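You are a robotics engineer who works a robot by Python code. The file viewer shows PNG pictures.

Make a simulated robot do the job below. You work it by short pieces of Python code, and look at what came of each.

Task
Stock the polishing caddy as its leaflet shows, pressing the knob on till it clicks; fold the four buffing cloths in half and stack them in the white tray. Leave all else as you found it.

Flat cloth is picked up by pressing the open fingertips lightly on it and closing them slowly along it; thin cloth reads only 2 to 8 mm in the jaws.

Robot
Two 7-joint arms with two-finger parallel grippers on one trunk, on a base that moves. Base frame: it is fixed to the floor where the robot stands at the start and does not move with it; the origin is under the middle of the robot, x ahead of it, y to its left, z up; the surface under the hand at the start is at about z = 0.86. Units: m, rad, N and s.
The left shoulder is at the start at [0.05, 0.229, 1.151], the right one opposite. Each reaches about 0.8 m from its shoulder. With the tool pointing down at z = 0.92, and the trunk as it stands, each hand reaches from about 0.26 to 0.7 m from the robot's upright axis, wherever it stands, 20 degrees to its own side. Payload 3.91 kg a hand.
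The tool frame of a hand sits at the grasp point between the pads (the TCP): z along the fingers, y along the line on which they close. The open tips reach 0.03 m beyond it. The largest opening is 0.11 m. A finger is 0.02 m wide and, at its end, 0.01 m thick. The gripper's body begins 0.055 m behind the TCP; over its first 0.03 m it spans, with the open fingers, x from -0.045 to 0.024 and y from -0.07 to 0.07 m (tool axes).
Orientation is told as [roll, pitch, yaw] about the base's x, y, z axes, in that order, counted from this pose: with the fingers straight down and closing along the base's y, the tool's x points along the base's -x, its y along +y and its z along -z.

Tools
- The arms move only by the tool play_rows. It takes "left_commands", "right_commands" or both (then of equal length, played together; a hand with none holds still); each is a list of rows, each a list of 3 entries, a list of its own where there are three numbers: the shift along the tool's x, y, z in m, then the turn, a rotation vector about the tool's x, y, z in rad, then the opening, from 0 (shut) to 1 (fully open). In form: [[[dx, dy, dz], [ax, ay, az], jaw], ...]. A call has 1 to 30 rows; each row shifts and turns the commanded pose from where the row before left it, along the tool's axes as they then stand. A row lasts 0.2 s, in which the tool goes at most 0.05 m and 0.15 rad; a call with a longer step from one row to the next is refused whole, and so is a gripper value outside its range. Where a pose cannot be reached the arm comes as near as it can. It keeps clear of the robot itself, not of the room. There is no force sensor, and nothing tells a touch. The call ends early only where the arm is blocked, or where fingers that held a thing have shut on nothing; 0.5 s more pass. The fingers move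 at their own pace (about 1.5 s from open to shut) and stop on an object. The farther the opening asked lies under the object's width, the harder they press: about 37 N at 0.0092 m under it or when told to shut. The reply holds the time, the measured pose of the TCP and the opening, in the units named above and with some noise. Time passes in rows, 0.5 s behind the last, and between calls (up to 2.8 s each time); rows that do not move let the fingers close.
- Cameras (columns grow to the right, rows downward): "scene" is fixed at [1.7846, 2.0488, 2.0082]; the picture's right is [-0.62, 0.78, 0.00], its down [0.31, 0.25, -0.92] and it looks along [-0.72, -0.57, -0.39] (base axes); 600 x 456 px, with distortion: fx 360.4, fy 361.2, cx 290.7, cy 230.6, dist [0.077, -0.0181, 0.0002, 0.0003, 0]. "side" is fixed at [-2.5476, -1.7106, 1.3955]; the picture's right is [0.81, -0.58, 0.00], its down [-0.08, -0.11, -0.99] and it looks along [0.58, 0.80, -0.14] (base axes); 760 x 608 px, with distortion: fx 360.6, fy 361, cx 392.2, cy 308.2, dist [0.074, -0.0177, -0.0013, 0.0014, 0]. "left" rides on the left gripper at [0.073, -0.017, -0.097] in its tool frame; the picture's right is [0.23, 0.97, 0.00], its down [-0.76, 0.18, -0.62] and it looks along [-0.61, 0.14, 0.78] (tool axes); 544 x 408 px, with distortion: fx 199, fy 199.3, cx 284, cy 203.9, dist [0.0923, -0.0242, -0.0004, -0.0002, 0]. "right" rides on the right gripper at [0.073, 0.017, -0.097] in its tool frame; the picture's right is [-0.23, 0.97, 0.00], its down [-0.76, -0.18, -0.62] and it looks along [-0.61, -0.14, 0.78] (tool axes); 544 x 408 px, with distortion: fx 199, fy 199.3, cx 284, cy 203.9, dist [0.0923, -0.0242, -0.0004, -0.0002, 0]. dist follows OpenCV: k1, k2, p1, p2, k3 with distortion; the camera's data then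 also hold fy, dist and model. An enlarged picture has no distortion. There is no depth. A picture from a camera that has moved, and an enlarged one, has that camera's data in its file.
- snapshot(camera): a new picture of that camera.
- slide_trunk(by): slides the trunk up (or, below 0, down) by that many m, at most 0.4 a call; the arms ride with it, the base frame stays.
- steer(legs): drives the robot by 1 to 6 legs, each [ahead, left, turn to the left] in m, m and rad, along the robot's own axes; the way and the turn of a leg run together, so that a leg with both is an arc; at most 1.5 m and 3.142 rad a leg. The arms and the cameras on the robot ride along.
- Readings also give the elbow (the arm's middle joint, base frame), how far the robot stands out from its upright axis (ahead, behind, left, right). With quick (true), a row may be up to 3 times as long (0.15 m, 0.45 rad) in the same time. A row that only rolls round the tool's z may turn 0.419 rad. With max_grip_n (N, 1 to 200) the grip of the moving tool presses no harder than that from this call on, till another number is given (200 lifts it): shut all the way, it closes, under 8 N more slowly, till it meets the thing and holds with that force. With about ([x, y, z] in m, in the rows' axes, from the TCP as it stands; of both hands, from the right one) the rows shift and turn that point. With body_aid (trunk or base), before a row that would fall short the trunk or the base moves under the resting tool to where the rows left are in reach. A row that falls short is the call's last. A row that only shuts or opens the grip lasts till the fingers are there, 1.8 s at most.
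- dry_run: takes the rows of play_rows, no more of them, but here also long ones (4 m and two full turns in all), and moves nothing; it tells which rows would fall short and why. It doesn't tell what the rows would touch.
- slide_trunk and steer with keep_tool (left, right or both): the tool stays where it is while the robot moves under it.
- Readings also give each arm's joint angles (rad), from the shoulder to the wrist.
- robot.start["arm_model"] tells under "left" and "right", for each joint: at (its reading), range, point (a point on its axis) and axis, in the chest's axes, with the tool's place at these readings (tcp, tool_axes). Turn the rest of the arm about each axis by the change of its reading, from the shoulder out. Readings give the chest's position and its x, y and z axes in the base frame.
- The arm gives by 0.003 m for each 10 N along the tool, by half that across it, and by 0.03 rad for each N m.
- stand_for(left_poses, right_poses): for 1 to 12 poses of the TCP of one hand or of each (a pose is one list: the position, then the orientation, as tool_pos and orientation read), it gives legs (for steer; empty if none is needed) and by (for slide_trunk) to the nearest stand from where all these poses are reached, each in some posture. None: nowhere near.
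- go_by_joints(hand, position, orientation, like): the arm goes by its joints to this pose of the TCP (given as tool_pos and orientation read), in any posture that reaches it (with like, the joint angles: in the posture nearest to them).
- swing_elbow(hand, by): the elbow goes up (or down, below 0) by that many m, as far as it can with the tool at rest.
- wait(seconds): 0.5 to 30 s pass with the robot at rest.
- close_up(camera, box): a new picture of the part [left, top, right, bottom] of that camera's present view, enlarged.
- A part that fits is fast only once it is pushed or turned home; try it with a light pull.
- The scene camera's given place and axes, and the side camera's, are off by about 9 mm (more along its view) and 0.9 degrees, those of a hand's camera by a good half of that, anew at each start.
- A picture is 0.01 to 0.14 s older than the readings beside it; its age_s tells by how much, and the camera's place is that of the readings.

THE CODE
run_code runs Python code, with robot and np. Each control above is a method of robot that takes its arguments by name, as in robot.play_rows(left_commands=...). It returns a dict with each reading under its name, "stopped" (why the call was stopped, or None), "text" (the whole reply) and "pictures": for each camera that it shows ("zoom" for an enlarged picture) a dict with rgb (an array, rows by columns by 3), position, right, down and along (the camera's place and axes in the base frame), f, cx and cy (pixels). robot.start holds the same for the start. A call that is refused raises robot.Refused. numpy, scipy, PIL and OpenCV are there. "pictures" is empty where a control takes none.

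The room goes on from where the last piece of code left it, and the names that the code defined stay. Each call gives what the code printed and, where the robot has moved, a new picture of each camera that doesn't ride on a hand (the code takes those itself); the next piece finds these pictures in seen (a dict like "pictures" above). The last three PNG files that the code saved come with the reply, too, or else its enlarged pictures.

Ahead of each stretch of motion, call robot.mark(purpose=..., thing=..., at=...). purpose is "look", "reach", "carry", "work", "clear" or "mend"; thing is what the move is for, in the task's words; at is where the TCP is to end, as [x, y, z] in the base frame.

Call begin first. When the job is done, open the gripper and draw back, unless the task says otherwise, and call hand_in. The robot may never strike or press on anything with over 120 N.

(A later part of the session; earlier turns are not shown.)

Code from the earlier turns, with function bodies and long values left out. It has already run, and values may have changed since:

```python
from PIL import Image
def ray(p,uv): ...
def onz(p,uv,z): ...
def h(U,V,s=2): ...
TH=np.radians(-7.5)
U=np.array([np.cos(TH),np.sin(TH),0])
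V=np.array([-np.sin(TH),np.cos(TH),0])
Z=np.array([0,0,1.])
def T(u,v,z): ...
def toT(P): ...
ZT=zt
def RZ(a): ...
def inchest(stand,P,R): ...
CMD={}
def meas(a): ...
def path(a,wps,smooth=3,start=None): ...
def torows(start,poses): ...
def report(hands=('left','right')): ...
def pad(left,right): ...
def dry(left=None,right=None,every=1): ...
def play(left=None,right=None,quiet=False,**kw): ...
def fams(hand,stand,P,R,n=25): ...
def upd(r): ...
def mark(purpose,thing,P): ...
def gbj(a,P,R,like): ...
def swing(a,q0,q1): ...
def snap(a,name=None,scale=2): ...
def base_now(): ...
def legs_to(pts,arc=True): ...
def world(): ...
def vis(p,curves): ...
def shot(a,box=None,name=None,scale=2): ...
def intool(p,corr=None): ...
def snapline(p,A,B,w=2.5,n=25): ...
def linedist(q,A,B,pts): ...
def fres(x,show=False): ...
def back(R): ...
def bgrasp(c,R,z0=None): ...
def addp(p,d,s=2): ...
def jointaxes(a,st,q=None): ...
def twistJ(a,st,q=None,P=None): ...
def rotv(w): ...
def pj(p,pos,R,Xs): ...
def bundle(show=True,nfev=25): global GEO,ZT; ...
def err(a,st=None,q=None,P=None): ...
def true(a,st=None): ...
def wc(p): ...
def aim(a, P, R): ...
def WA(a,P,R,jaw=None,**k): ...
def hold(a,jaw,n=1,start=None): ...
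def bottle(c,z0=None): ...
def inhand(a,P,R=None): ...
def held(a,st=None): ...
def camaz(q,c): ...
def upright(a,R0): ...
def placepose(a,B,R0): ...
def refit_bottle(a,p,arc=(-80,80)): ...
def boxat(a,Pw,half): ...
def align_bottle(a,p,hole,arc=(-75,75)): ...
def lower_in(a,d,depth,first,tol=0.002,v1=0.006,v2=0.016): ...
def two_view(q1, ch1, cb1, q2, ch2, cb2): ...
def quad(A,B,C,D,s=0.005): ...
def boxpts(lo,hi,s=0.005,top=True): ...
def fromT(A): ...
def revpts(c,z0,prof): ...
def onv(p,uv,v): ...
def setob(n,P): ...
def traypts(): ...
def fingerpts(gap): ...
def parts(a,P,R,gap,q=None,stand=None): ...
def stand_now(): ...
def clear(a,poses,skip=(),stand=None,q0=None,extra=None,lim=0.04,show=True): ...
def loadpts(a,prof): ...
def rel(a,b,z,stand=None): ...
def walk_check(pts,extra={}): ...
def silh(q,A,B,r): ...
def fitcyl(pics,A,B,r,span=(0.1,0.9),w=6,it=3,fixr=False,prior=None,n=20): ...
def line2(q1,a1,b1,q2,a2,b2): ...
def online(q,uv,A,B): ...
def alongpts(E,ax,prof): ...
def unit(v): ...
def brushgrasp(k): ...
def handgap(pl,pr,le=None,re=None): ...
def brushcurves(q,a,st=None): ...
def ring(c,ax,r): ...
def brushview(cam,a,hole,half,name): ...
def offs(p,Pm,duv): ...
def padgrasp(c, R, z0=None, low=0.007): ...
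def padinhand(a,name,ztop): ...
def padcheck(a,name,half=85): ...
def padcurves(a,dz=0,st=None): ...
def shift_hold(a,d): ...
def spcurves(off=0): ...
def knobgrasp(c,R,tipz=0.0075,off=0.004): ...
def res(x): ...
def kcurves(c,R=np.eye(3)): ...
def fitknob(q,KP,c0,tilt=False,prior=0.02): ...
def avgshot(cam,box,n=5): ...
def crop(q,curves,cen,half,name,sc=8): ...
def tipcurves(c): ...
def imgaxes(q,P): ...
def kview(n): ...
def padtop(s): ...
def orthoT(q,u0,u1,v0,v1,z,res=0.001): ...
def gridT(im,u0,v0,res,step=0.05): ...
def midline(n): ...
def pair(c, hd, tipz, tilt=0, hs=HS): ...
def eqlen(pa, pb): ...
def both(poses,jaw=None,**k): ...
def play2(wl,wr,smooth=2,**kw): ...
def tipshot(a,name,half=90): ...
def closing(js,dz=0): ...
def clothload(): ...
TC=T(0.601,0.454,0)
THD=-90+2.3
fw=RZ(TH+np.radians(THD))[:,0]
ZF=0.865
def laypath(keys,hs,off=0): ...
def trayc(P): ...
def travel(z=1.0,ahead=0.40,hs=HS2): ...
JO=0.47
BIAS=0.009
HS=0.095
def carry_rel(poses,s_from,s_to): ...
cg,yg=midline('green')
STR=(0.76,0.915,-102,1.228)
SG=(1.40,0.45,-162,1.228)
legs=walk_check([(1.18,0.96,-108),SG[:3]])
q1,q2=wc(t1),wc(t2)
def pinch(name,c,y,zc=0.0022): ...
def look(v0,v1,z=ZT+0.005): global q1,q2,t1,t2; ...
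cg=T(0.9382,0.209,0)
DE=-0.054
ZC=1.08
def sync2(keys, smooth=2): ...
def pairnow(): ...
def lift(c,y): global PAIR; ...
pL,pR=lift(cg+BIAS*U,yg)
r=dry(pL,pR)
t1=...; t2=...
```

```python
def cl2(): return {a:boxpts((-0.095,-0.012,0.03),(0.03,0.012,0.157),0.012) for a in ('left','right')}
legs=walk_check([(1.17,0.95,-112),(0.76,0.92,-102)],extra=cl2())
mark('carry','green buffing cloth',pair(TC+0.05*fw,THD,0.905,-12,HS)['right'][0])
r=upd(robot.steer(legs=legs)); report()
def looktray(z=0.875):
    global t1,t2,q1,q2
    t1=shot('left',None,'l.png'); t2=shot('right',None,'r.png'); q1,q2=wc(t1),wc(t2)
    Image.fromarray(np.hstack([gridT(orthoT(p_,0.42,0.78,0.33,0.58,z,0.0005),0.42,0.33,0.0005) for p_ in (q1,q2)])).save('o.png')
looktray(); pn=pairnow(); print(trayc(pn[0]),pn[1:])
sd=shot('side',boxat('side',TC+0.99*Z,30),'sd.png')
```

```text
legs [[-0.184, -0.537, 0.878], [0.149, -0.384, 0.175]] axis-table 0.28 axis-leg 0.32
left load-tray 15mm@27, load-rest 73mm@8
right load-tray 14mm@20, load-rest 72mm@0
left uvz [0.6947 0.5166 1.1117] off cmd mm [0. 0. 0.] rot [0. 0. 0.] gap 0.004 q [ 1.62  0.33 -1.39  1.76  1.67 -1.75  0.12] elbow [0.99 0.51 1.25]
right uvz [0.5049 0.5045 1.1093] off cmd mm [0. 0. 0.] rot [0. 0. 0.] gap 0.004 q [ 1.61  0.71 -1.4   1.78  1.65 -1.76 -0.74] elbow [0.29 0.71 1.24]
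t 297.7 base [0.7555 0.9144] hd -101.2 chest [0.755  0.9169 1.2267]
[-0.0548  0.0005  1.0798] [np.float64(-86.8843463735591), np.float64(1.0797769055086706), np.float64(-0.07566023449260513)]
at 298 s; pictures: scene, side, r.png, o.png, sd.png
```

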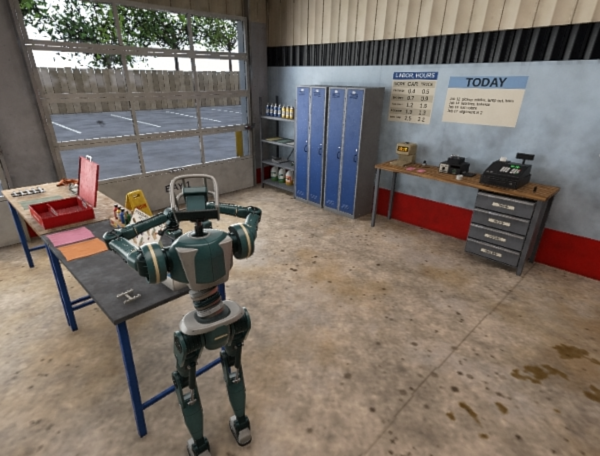

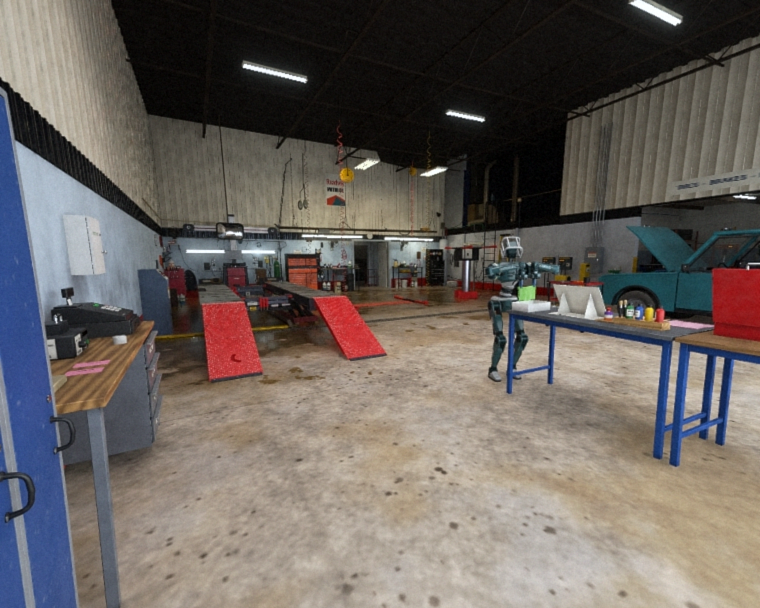

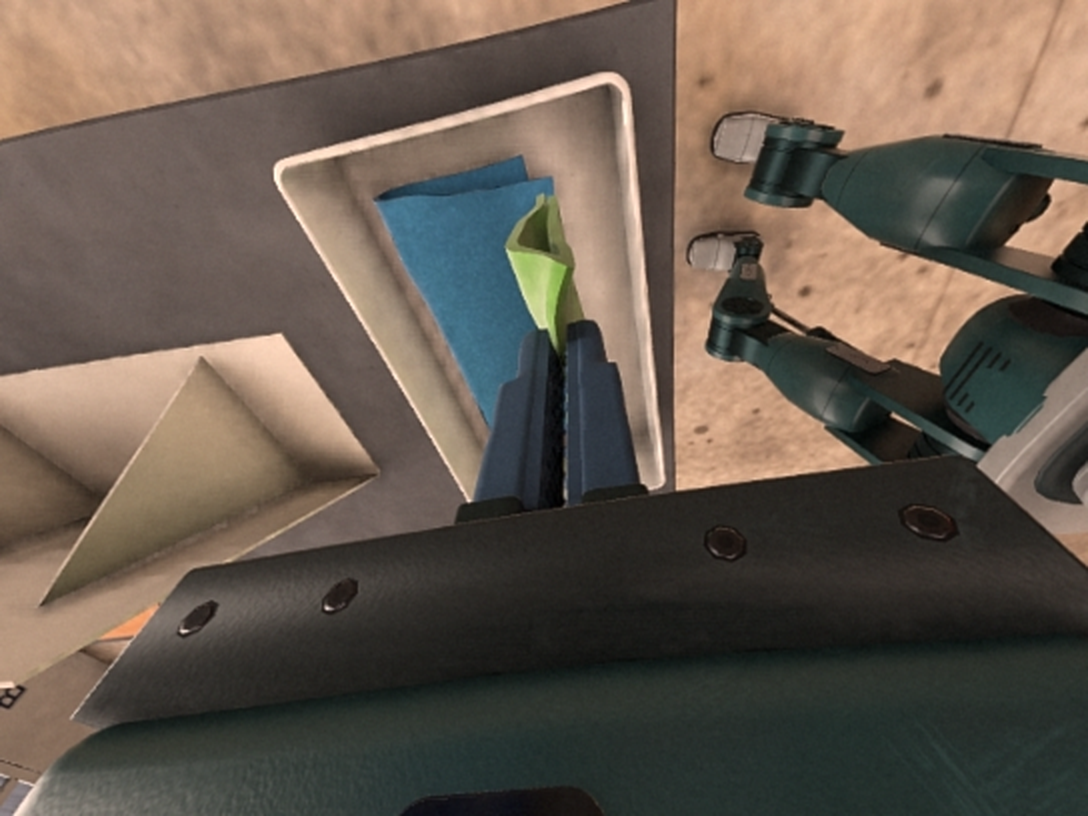

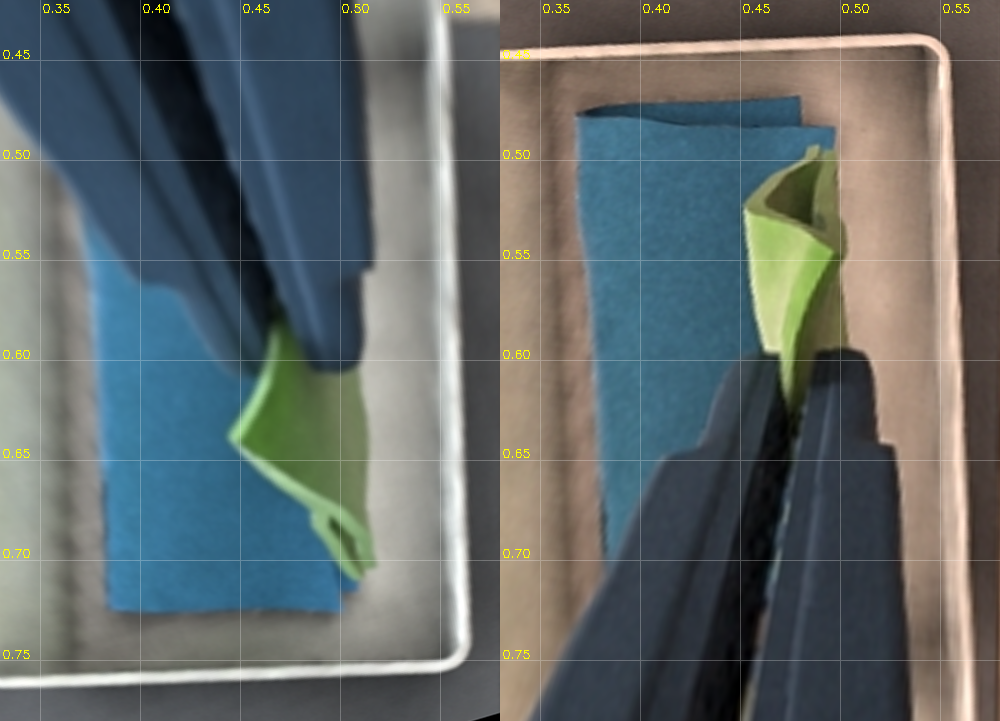

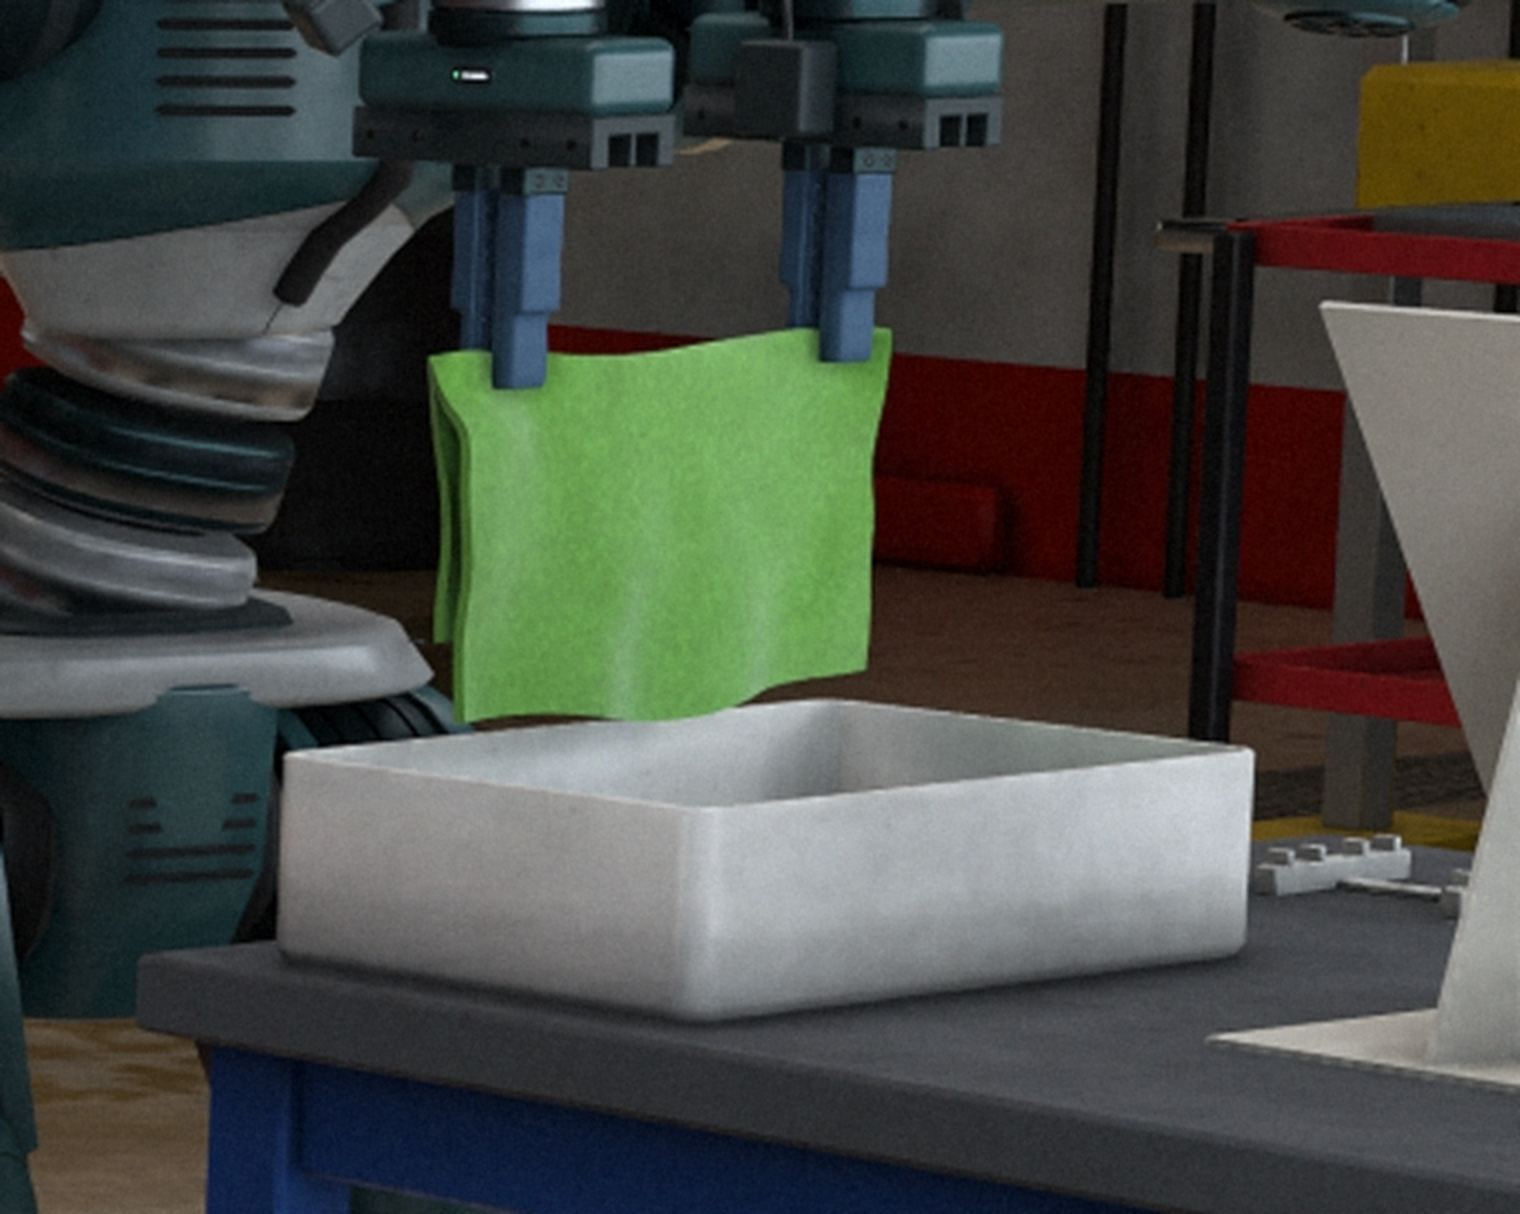

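```python
def lay(name,zs,d0=-0.056,d1=0.050):
    global PAIR
    PAIR=pairnow()
    keys=[(d0,max(1.06,zs+0.165),0,0.02),(d0,zs+0.14,0,0.024),(d0+0.013,zs+0.115,-2,0.014),(d1-0.036,zs+0.06,-8,0.014),(d1,zs+0.03,-12,0.012)]
    pL,pR=sync2([(TC+d*fw,THD,z,t,v) for d,z,t,v in keys])
    clear('left',pL+[(pL[-1][0],pL[-1][1],0.18)]); clear('right',pR+[(pR[-1][0],pR[-1][1],0.18)]); r=dry(pL,pR)
    assert 'every row is in reach' in r['text']
    mark('carry',name+' buffing cloth',pR[-1][0]); play(pL,pR)
ZS=ZF+0.011
lay('green',ZS); looktray(0.884)
```

```text
left ik err 0.0000 margin 0.31 q [ 1.42  0.2  -1.67  1.08  1.7  -1.47 -0.47] | fingers-tray 13mm@17, body-tray 39mm@16
right ik err 0.0000 margin 0.29 q [ 1.44  0.26 -1.71  0.89  1.67 -1.55 -1.18] | fingers-tray 13mm@17, body-tray 35mm@16
DRY 17 every row is in reach
left uvz [0.6959 0.4035 0.9374] off cmd mm [-1.1  0.2 -0.4] rot [-0.0028 -0.0018 -0.0002] gap 0.004 q [ 1.33  0.2  -1.5   1.08  1.55 -1.57 -0.46] elbow [0.95 0.52 1.16]
right uvz [0.5089 0.3962 0.9332] off cmd mm [-0.6  0.4 -0.6] rot [-0.0061  0.0028  0.0045] gap 0.0039 q [ 1.37  0.27 -1.55  0.9   1.52 -1.62 -1.18] elbow [0.4  0.63 1.16]
t 302.1 base [0.7552 0.9143] hd -101.2 chest [0.7545 0.9167 1.2268]
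at 303 s; pictures: scene, side, l.png, r.png, o.png
```

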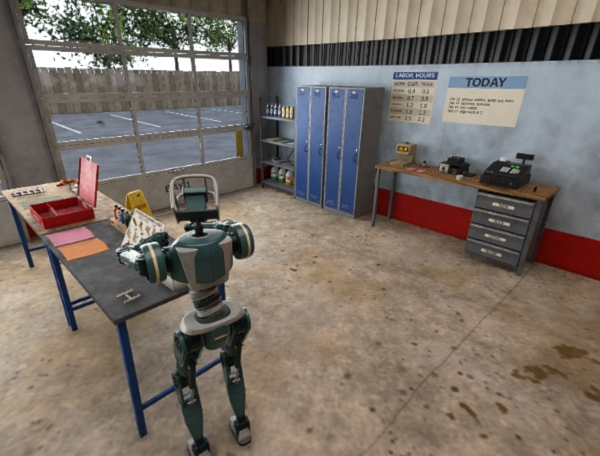

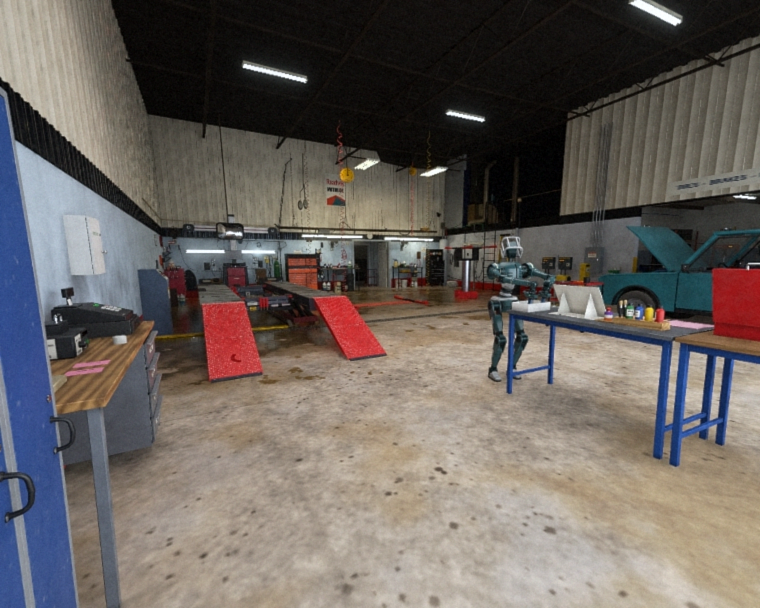

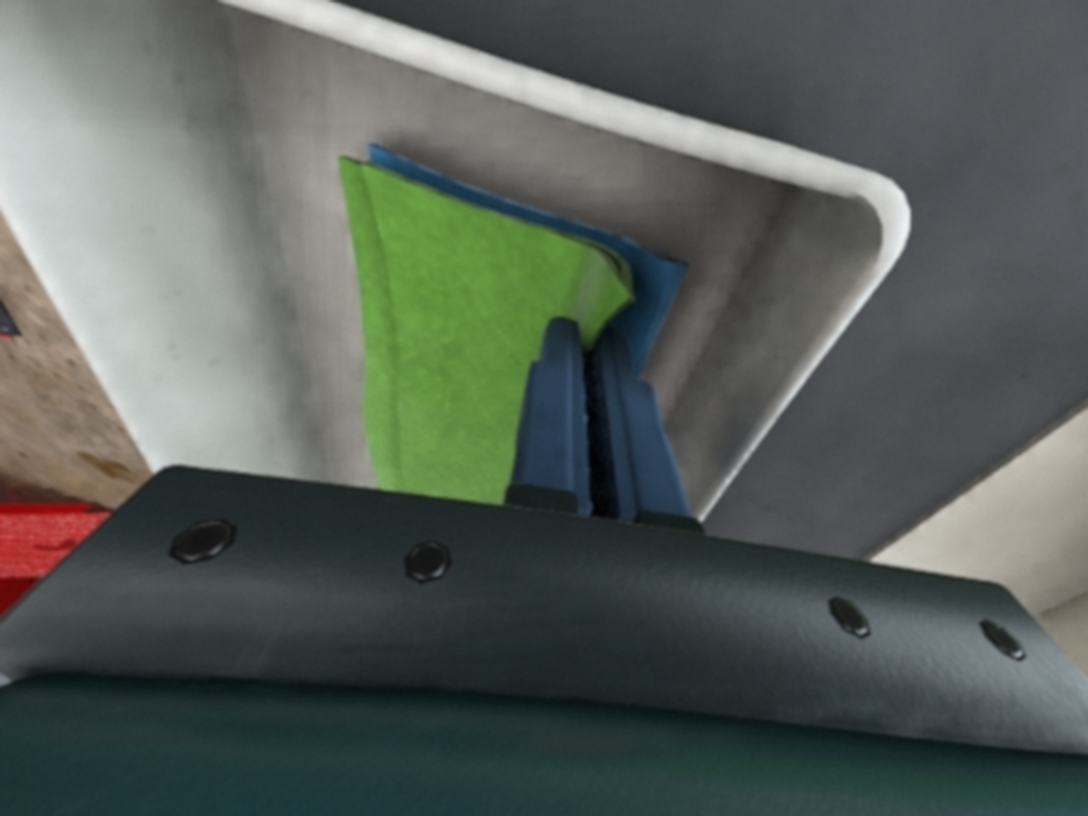

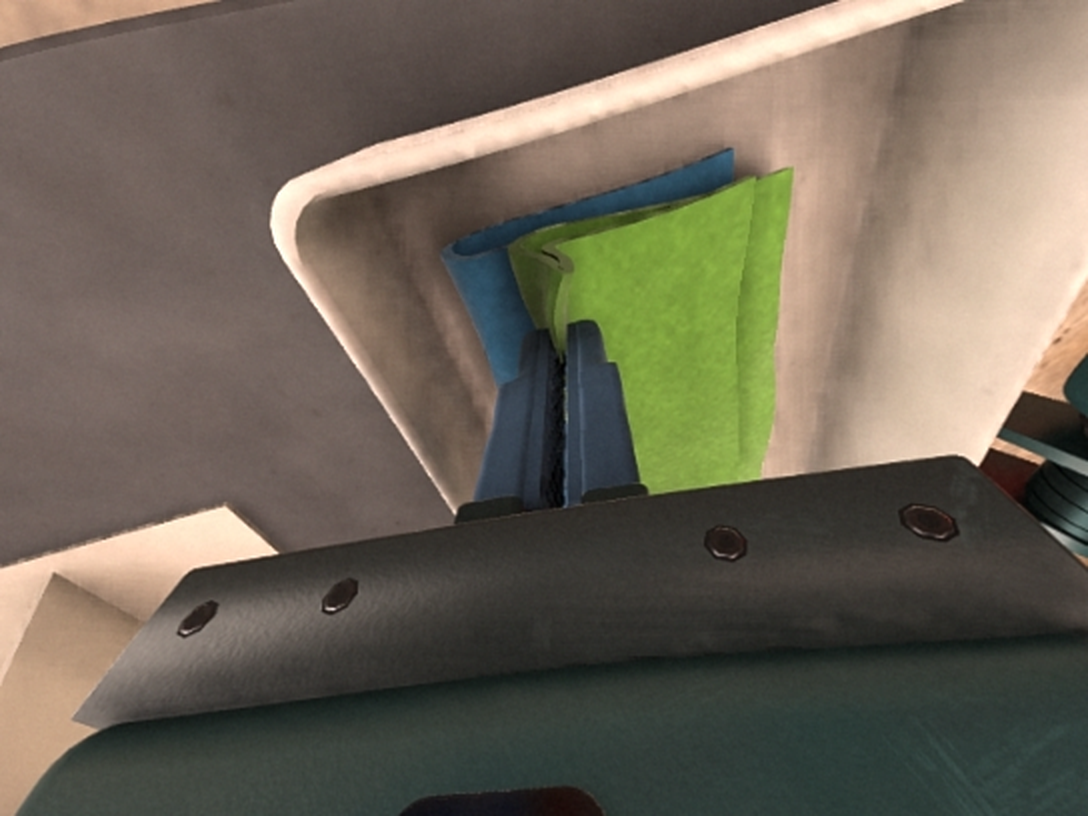

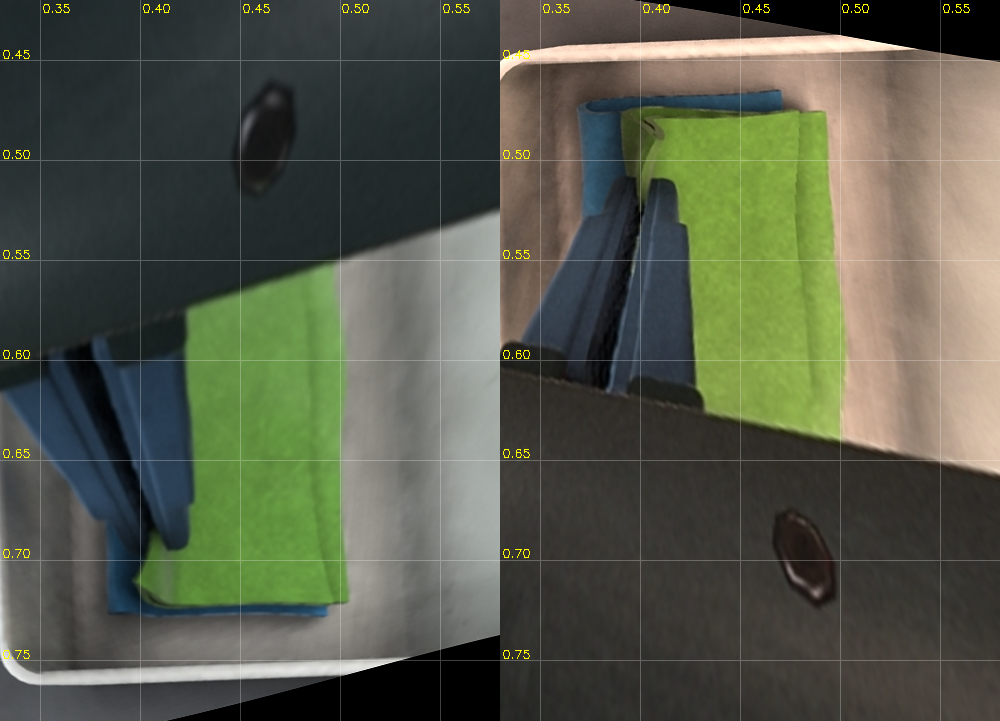

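```python
def release(name,zs,nxt,d1=0.050):
    global PAIR
    c,y,S=nxt; s=stand_now(); M=RZ(np.radians(s[2]-S[2])); cc=T(s[0],s[1],0)+M@(c-T(S[0],S[1],0)); hd=180+y+s[2]-S[2]
    PAIR=pairnow()
    pL,pR=sync2([(TC+(d1+0.002)*fw,THD,zs+0.06,-10,0.012),(TC+0.03*fw,THD,0.99,-4,0.03),(cc,hd,1.005,0,0.04)])
    i0=next(i for i,p_ in enumerate(pR) if p_[0][2]-0.03>0.965)
    pL=[(P,R,0.18 if i<i0 else JO) for i,(P,R,_) in enumerate(pL)]; pR=[(P,R,0.18 if i<i0 else JO) for i,(P,R,_) in enumerate(pR)]
    o=closing([0.18]); pL=o[0]+pL; pR=o[1]+pR
    clear('left',pL); clear('right',pR); r=dry(pL,pR); assert 'every row is in reach' in r['text']
    mark('clear',name+' buffing cloth',pR[-1][0]); play(pL,pR)
co,yo=midline('orange'); co=co+0.0025*V; SO=(1.39,toT(co)[1]+0.24,-162,1.228); print(toT(co),yo,SO)
release('green',ZS,(co+BIAS*U,yo,SO)); looktray(0.884)
```

```text
[ 0.9349 -0.3601  0.    ] -1.3130169675431205 (1.39, np.float64(-0.12014404579625398), -162, 1.228)
left ik err 0.0000 margin 0.44 q [ 1.62  0.61 -1.64  1.46  1.63 -1.53 -1.06] | fingers-tray 13mm@0, body-tray 39mm@0
right ik err 0.0000 margin 0.39 q [ 1.63  0.23 -1.66  1.49  1.64 -1.5   0.03] | fingers-tray 13mm@0, body-tray 35mm@0
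DRY 13 every row is in reach
left uvz [0.8255 0.3643 1.0367] off cmd mm [-0.5  0.  -0.3] rot [ 0.001   0.0041 -0.0003] gap 0.052 q [ 1.52  0.61 -1.49  1.46  1.53 -1.61 -1.06] elbow [1.08 0.53 1.21]
right uvz [0.6644 0.4602 1.0357] off cmd mm [0.1 0.3 0.7] rot [-0.0017  0.0008 -0.0039] gap 0.0519 q [ 1.51  0.22 -1.49  1.49  1.51 -1.63  0.03] elbow [0.41 0.62 1.21]
t 305.8 base [0.7552 0.9143] hd -101.2 chest [0.7546 0.9167 1.2264]
at 306 s; pictures: scene, side, l.png, r.png, o.png
```

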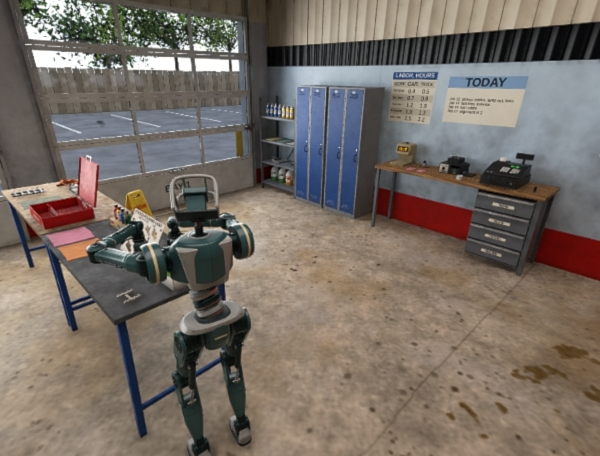

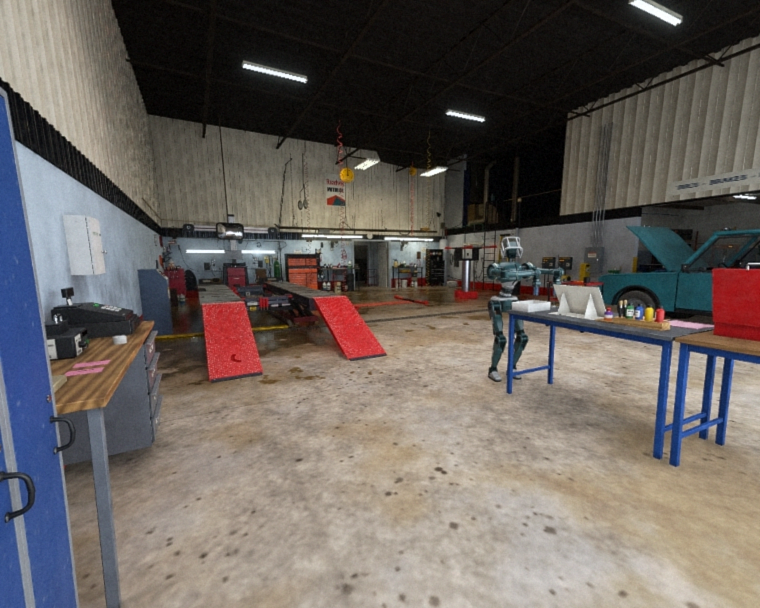

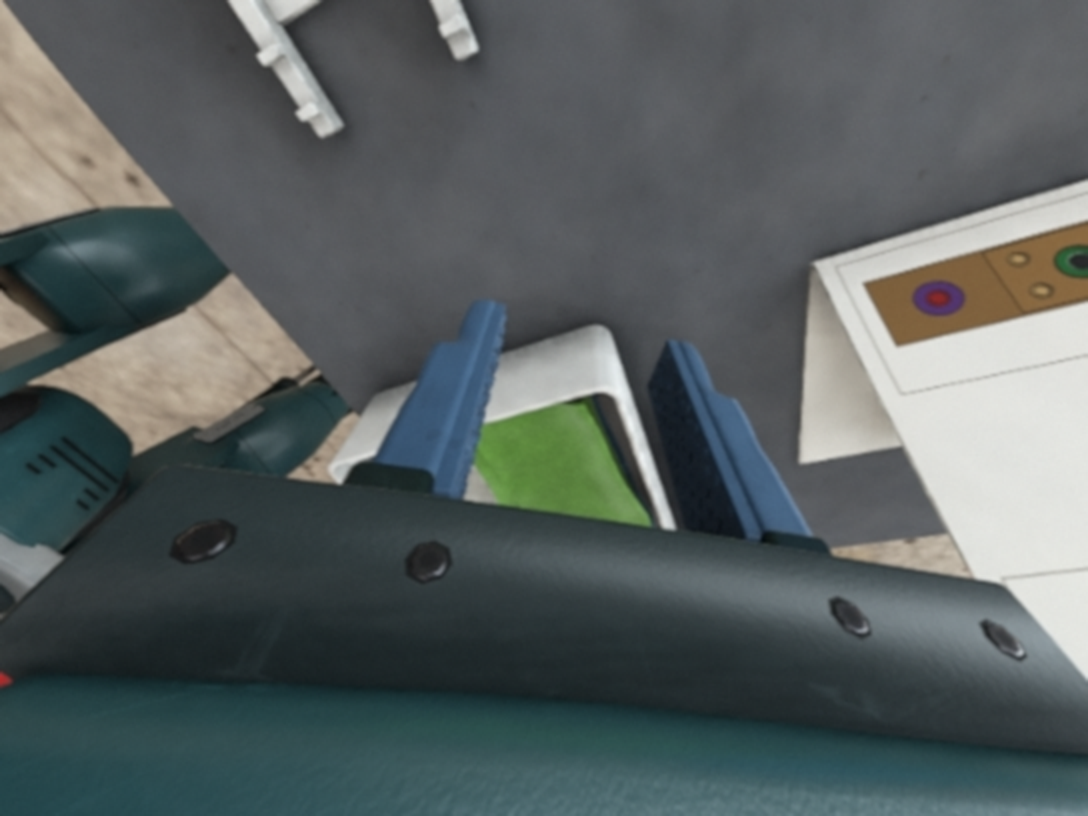

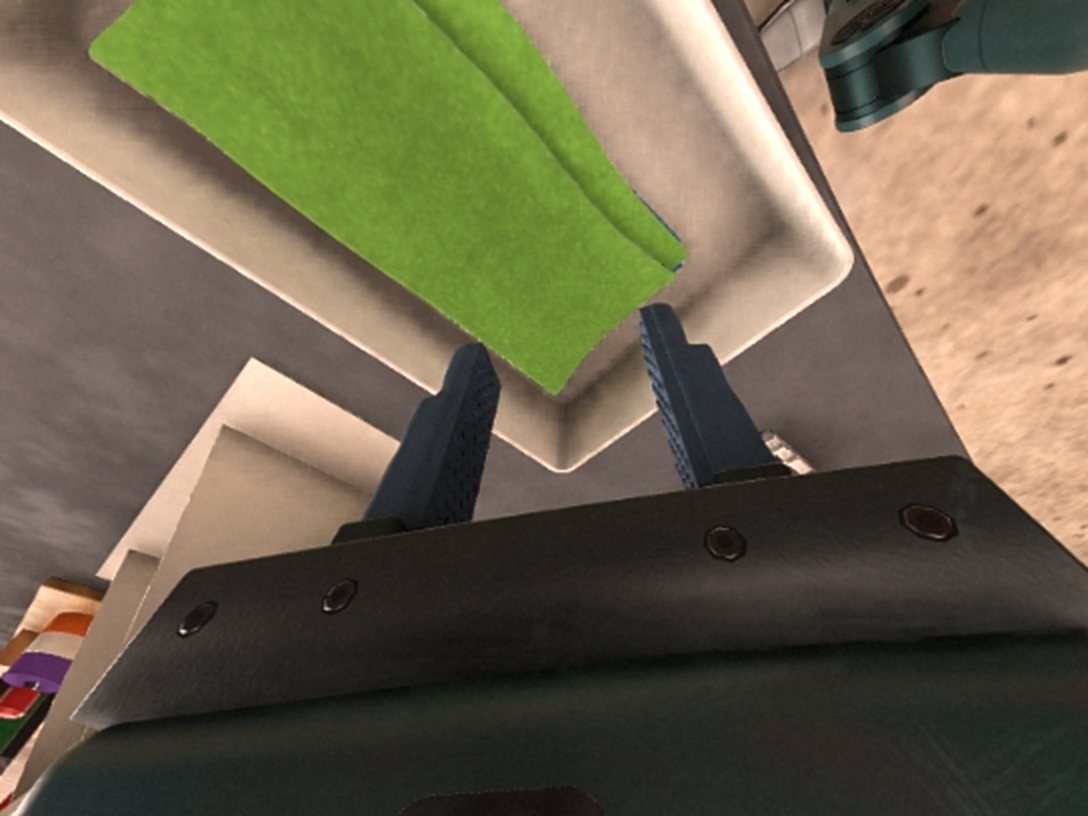

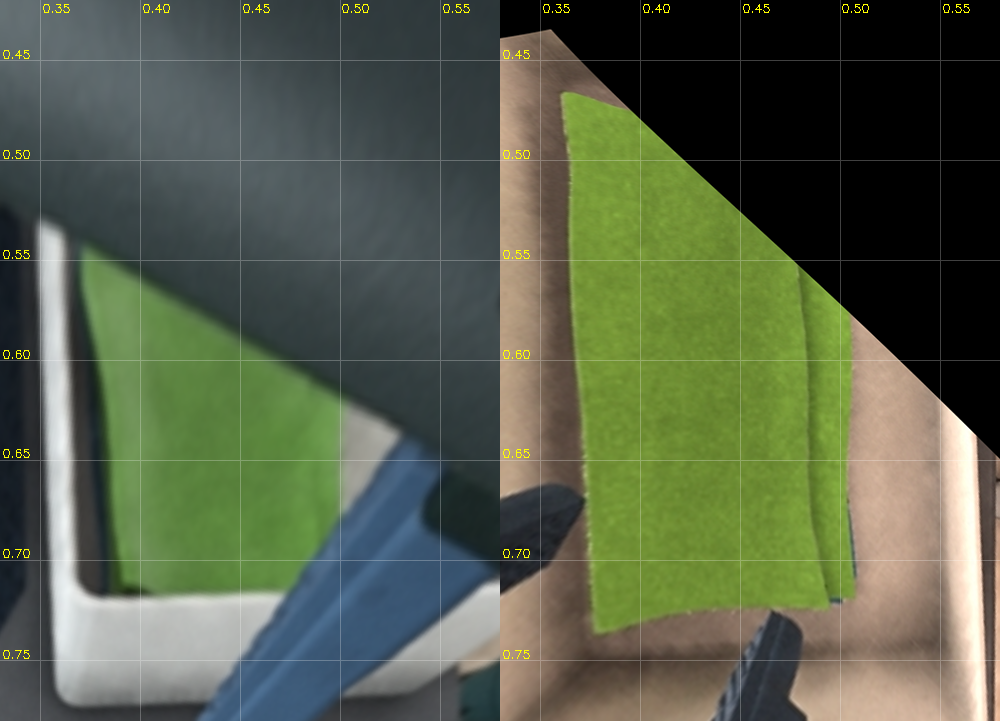

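```python
legs=walk_check([(1.19,0.96,-110),(1.41,0.48,-162),SO[:3]])
mark('reach','orange buffing cloth',pair(co+BIAS*U,180+yo,ZT+0.003,0,HS)['right'][0])
r=upd(robot.steer(legs=legs)); report()
look(-0.53,-0.19)
sc=shot('scene',boxat('scene',TC+0.89*Z,40),'sc.png')
```

```text
legs [[-0.159, 0.408, -0.152], [0.181, 0.516, -0.908], [0.204, 0.565, 0.0]] axis-table 0.30 axis-leg 0.35
left 
right fingers-tray 66mm@4
left uvz [ 0.9514 -0.4615  1.0363] off cmd mm [0. 0. 0.] rot [0. 0. 0.] gap 0.052 q [ 1.52  0.61 -1.49  1.46  1.53 -1.61 -1.06] elbow [ 1.22 -0.6   1.21]
right uvz [ 0.9547 -0.2736  1.0352] off cmd mm [0. 0. 0.] rot [0. 0. 0.] gap 0.0519 q [ 1.51  0.23 -1.49  1.49  1.51 -1.63  0.03] elbow [0.97 0.03 1.21]
t 319.6 base [ 1.3994 -0.1285] hd -161.4 chest [ 1.3965 -0.1265  1.2263]
at 320 s; pictures: scene, side, r.png, o.png, sc.png
```

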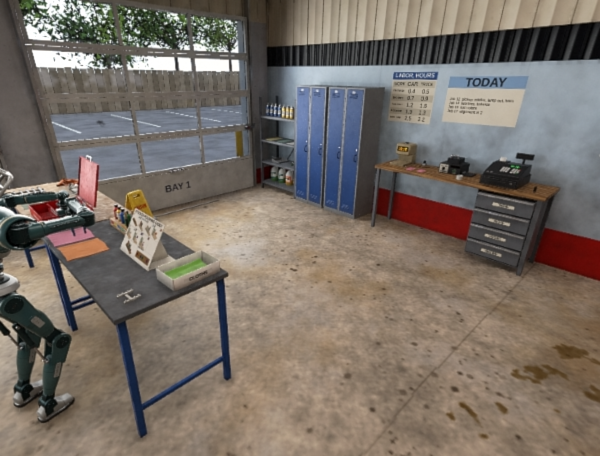

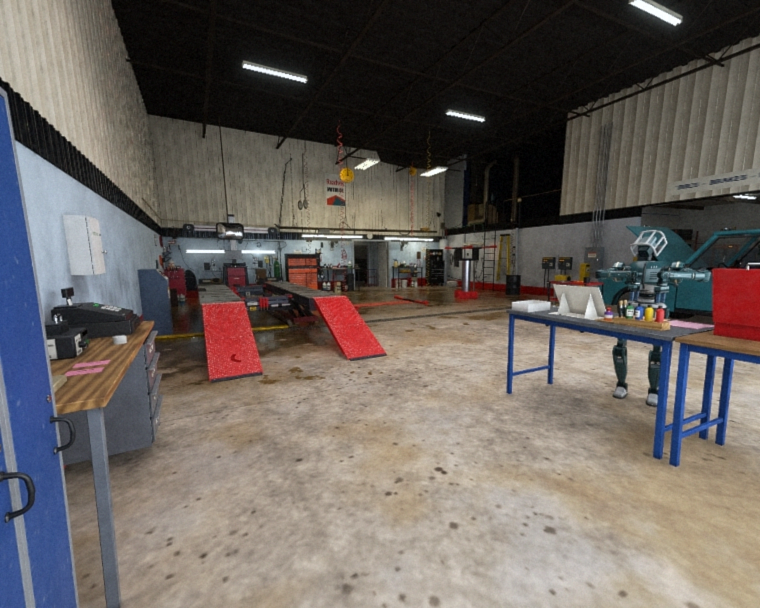

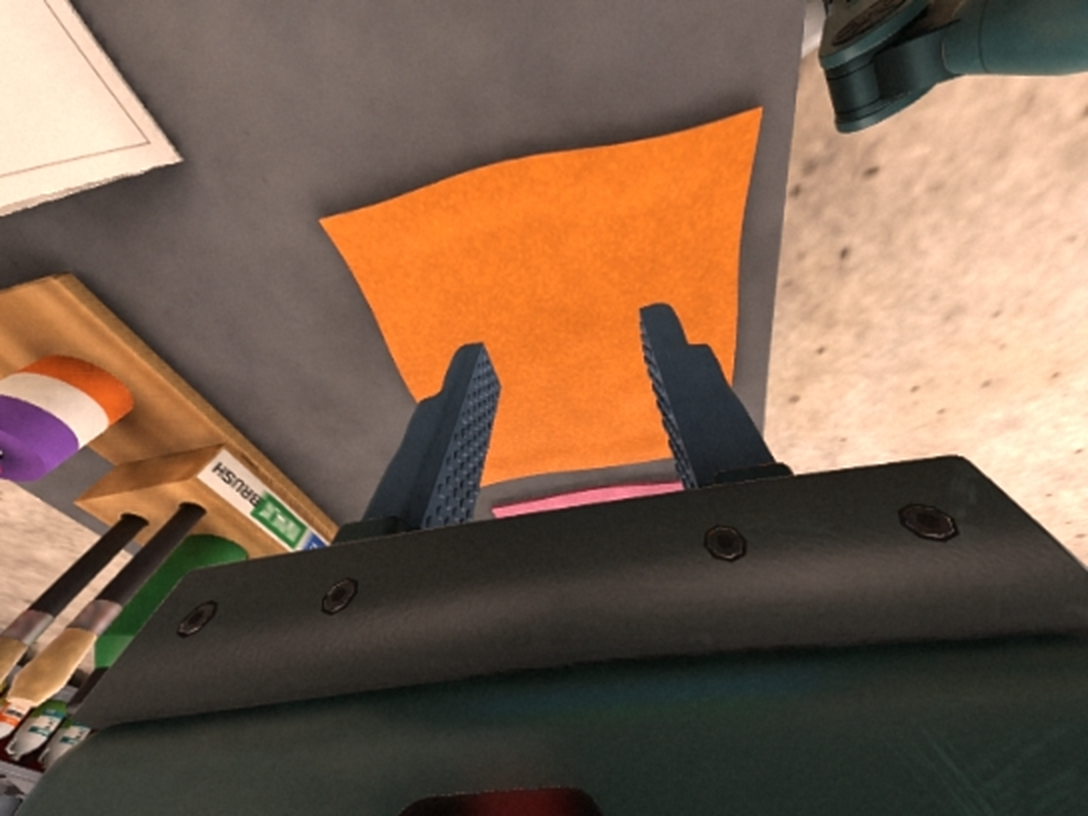

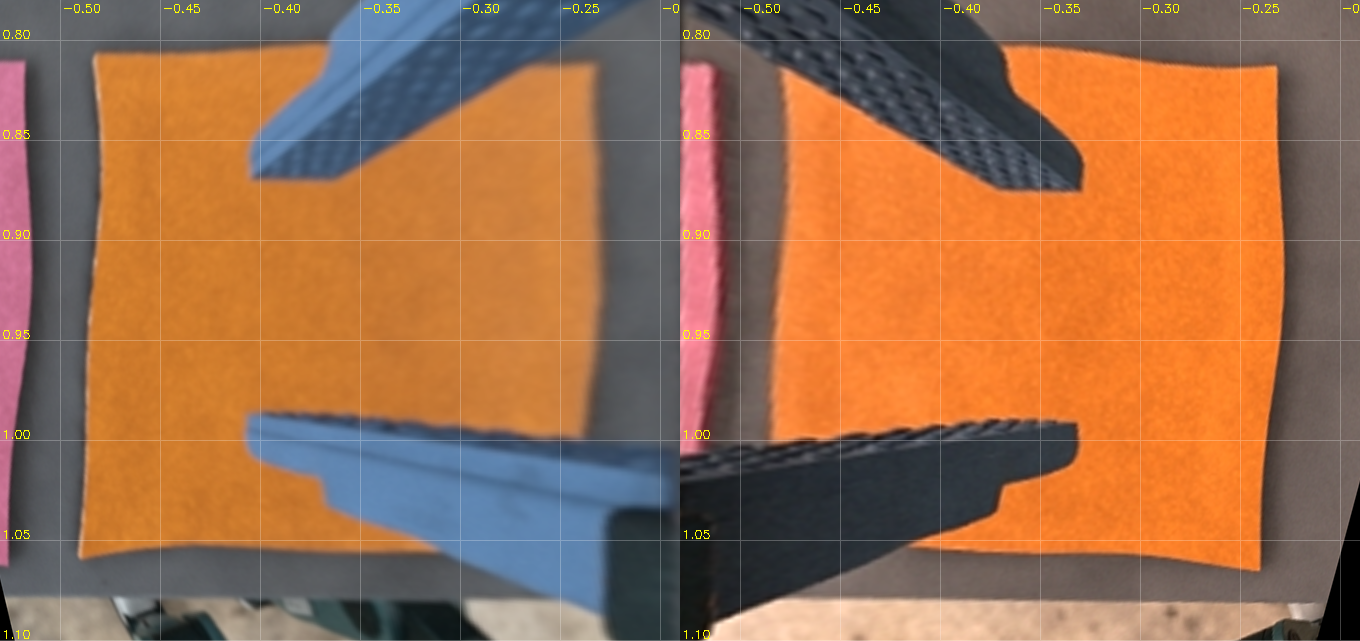

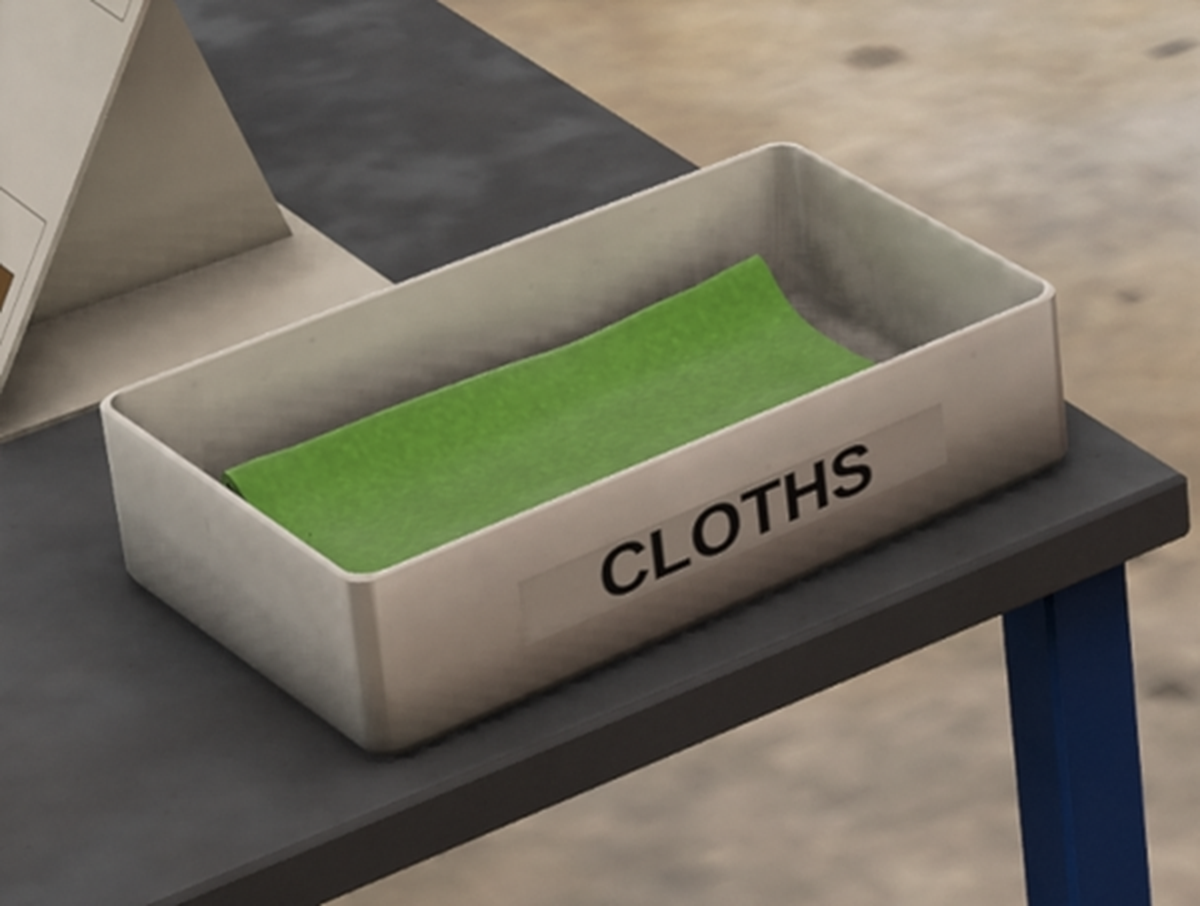

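```python
qs_=wc(sc)
# earlier right-hand picture over the tray is gone from t2; use the known place of the fold instead
for n,p_ in (('fold end +u',(226,471)),('fold end -u',(760,255))):
    print(n,[trayc(onz(qs_,h(*p_),z)).tolist() for z in (0.89,0.895,0.90,0.905,0.91)])
# rays of the earlier right picture: points seen on z=0.884 from the camera at about
Pc_=T(0.6644,0.4602,1.0357); Rr=pair(Pc_,-101.2+(180+yo+162),1.0,0)['right'][1]; oc=Pc_+Rr@np.array([0.073,0.017,-0.097])
for n,p_,g in (('+u',(226,471),T(0.7365,0.3775,0.884)),('-u',(760,255),T(0.4665,0.3615,0.884))):
    o,d=ray(qs_,h(*p_)); d2=(g-oc)/np.linalg.norm(g-oc); A=np.zeros((3,3)); b=np.zeros(3)
    for oo,dd in ((o,d),(oc,d2)): M=np.eye(3)-np.outer(dd,dd); A+=M; b+=M@oo
    Xp=np.linalg.solve(A,b); print(n,trayc(Xp),np.linalg.norm((np.eye(3)-np.outer(d,d))@(Xp-o)))
sc2=shot('scene',boxat('scene',TC+0.89*Z+0.11*U+0.06*fw,14),'sc.png')
```

```text
fold end +u [[0.0956, 0.1112, 0.89], [0.0872, 0.1151, 0.895], [0.0789, 0.1189, 0.9], [0.0706, 0.1228, 0.905], [0.0622, 0.1267, 0.91]]
fold end -u [[0.0995, -0.1412, 0.89], [0.0911, -0.1362, 0.895], [0.0828, -0.1312, 0.9], [0.0744, -0.1262, 0.905], [0.0661, -0.1212, 0.91]]
+u [0.0706 0.1225 0.9047] 0.000324011338717043
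-u [ 0.075  -0.1262  0.9046] 0.0003974048383153674
at 320 s; pictures: sc.png
```

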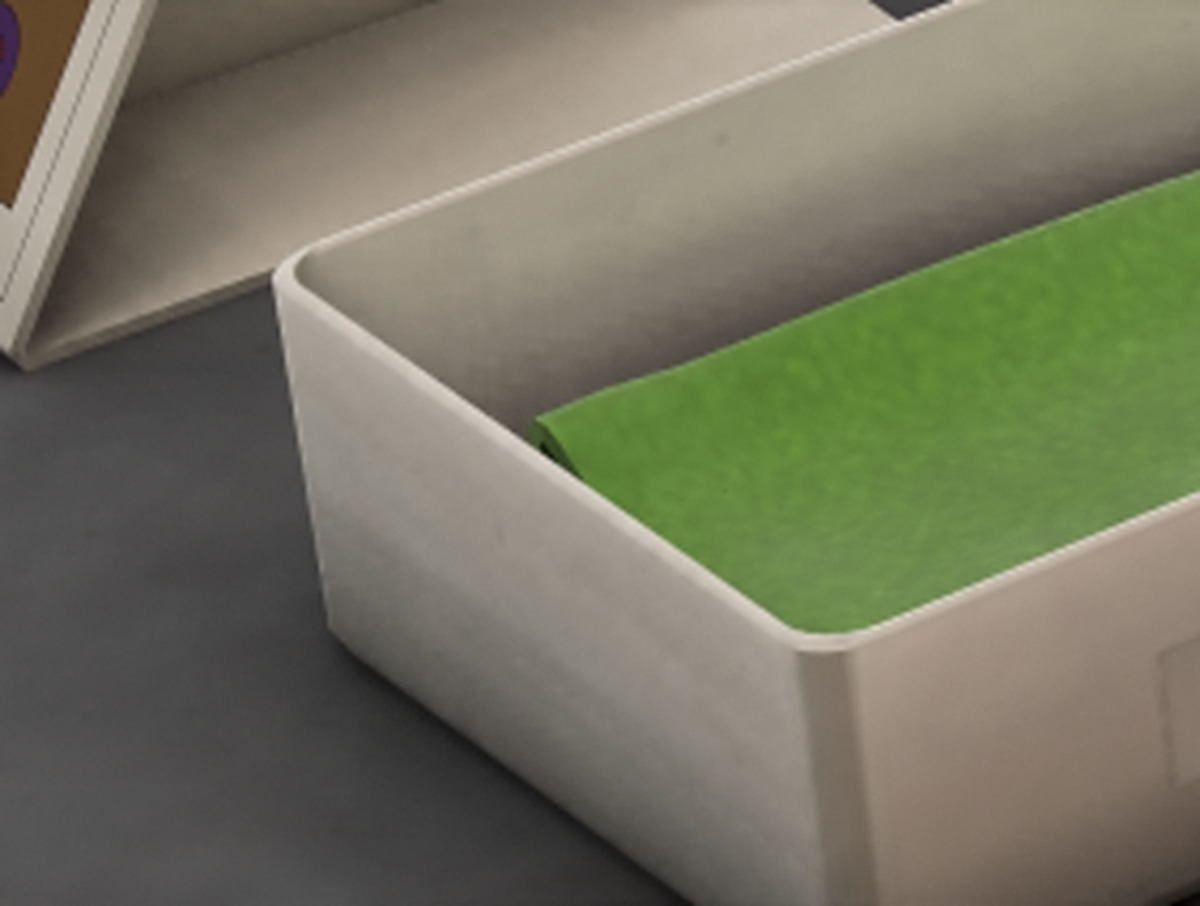

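```python
co2=T(0.9244,-0.3612,0)
pinch('orange',co2,yo-0.3); look(-0.53,-0.19)
```

```text
lag mm [2.  1.6] tips [np.float64(4.1), np.float64(3.7)]
left uvz [ 0.9222 -0.4532  0.8967] off cmd mm [0.  0.8 1.5] rot [0.0011 0.0038 0.0009] gap 0.0048 q [ 1.3   0.46 -1.57  1.2   1.4  -1.36 -1.17] elbow [ 1.2  -0.56  1.15]
right uvz [ 0.9289 -0.2664  0.8934] off cmd mm [-0.  -0.1  1.2] rot [-0.0025  0.0039  0.0018] gap 0.0045 q [ 1.29  0.21 -1.62  1.31  1.33 -1.39 -0.09] elbow [0.98 0.02 1.14]
t 324.2 base [ 1.3993 -0.1284] hd -161.4 chest [ 1.3965 -0.1259  1.227 ]
at 324 s; pictures: scene, side, l.png, r.png, o.png
```

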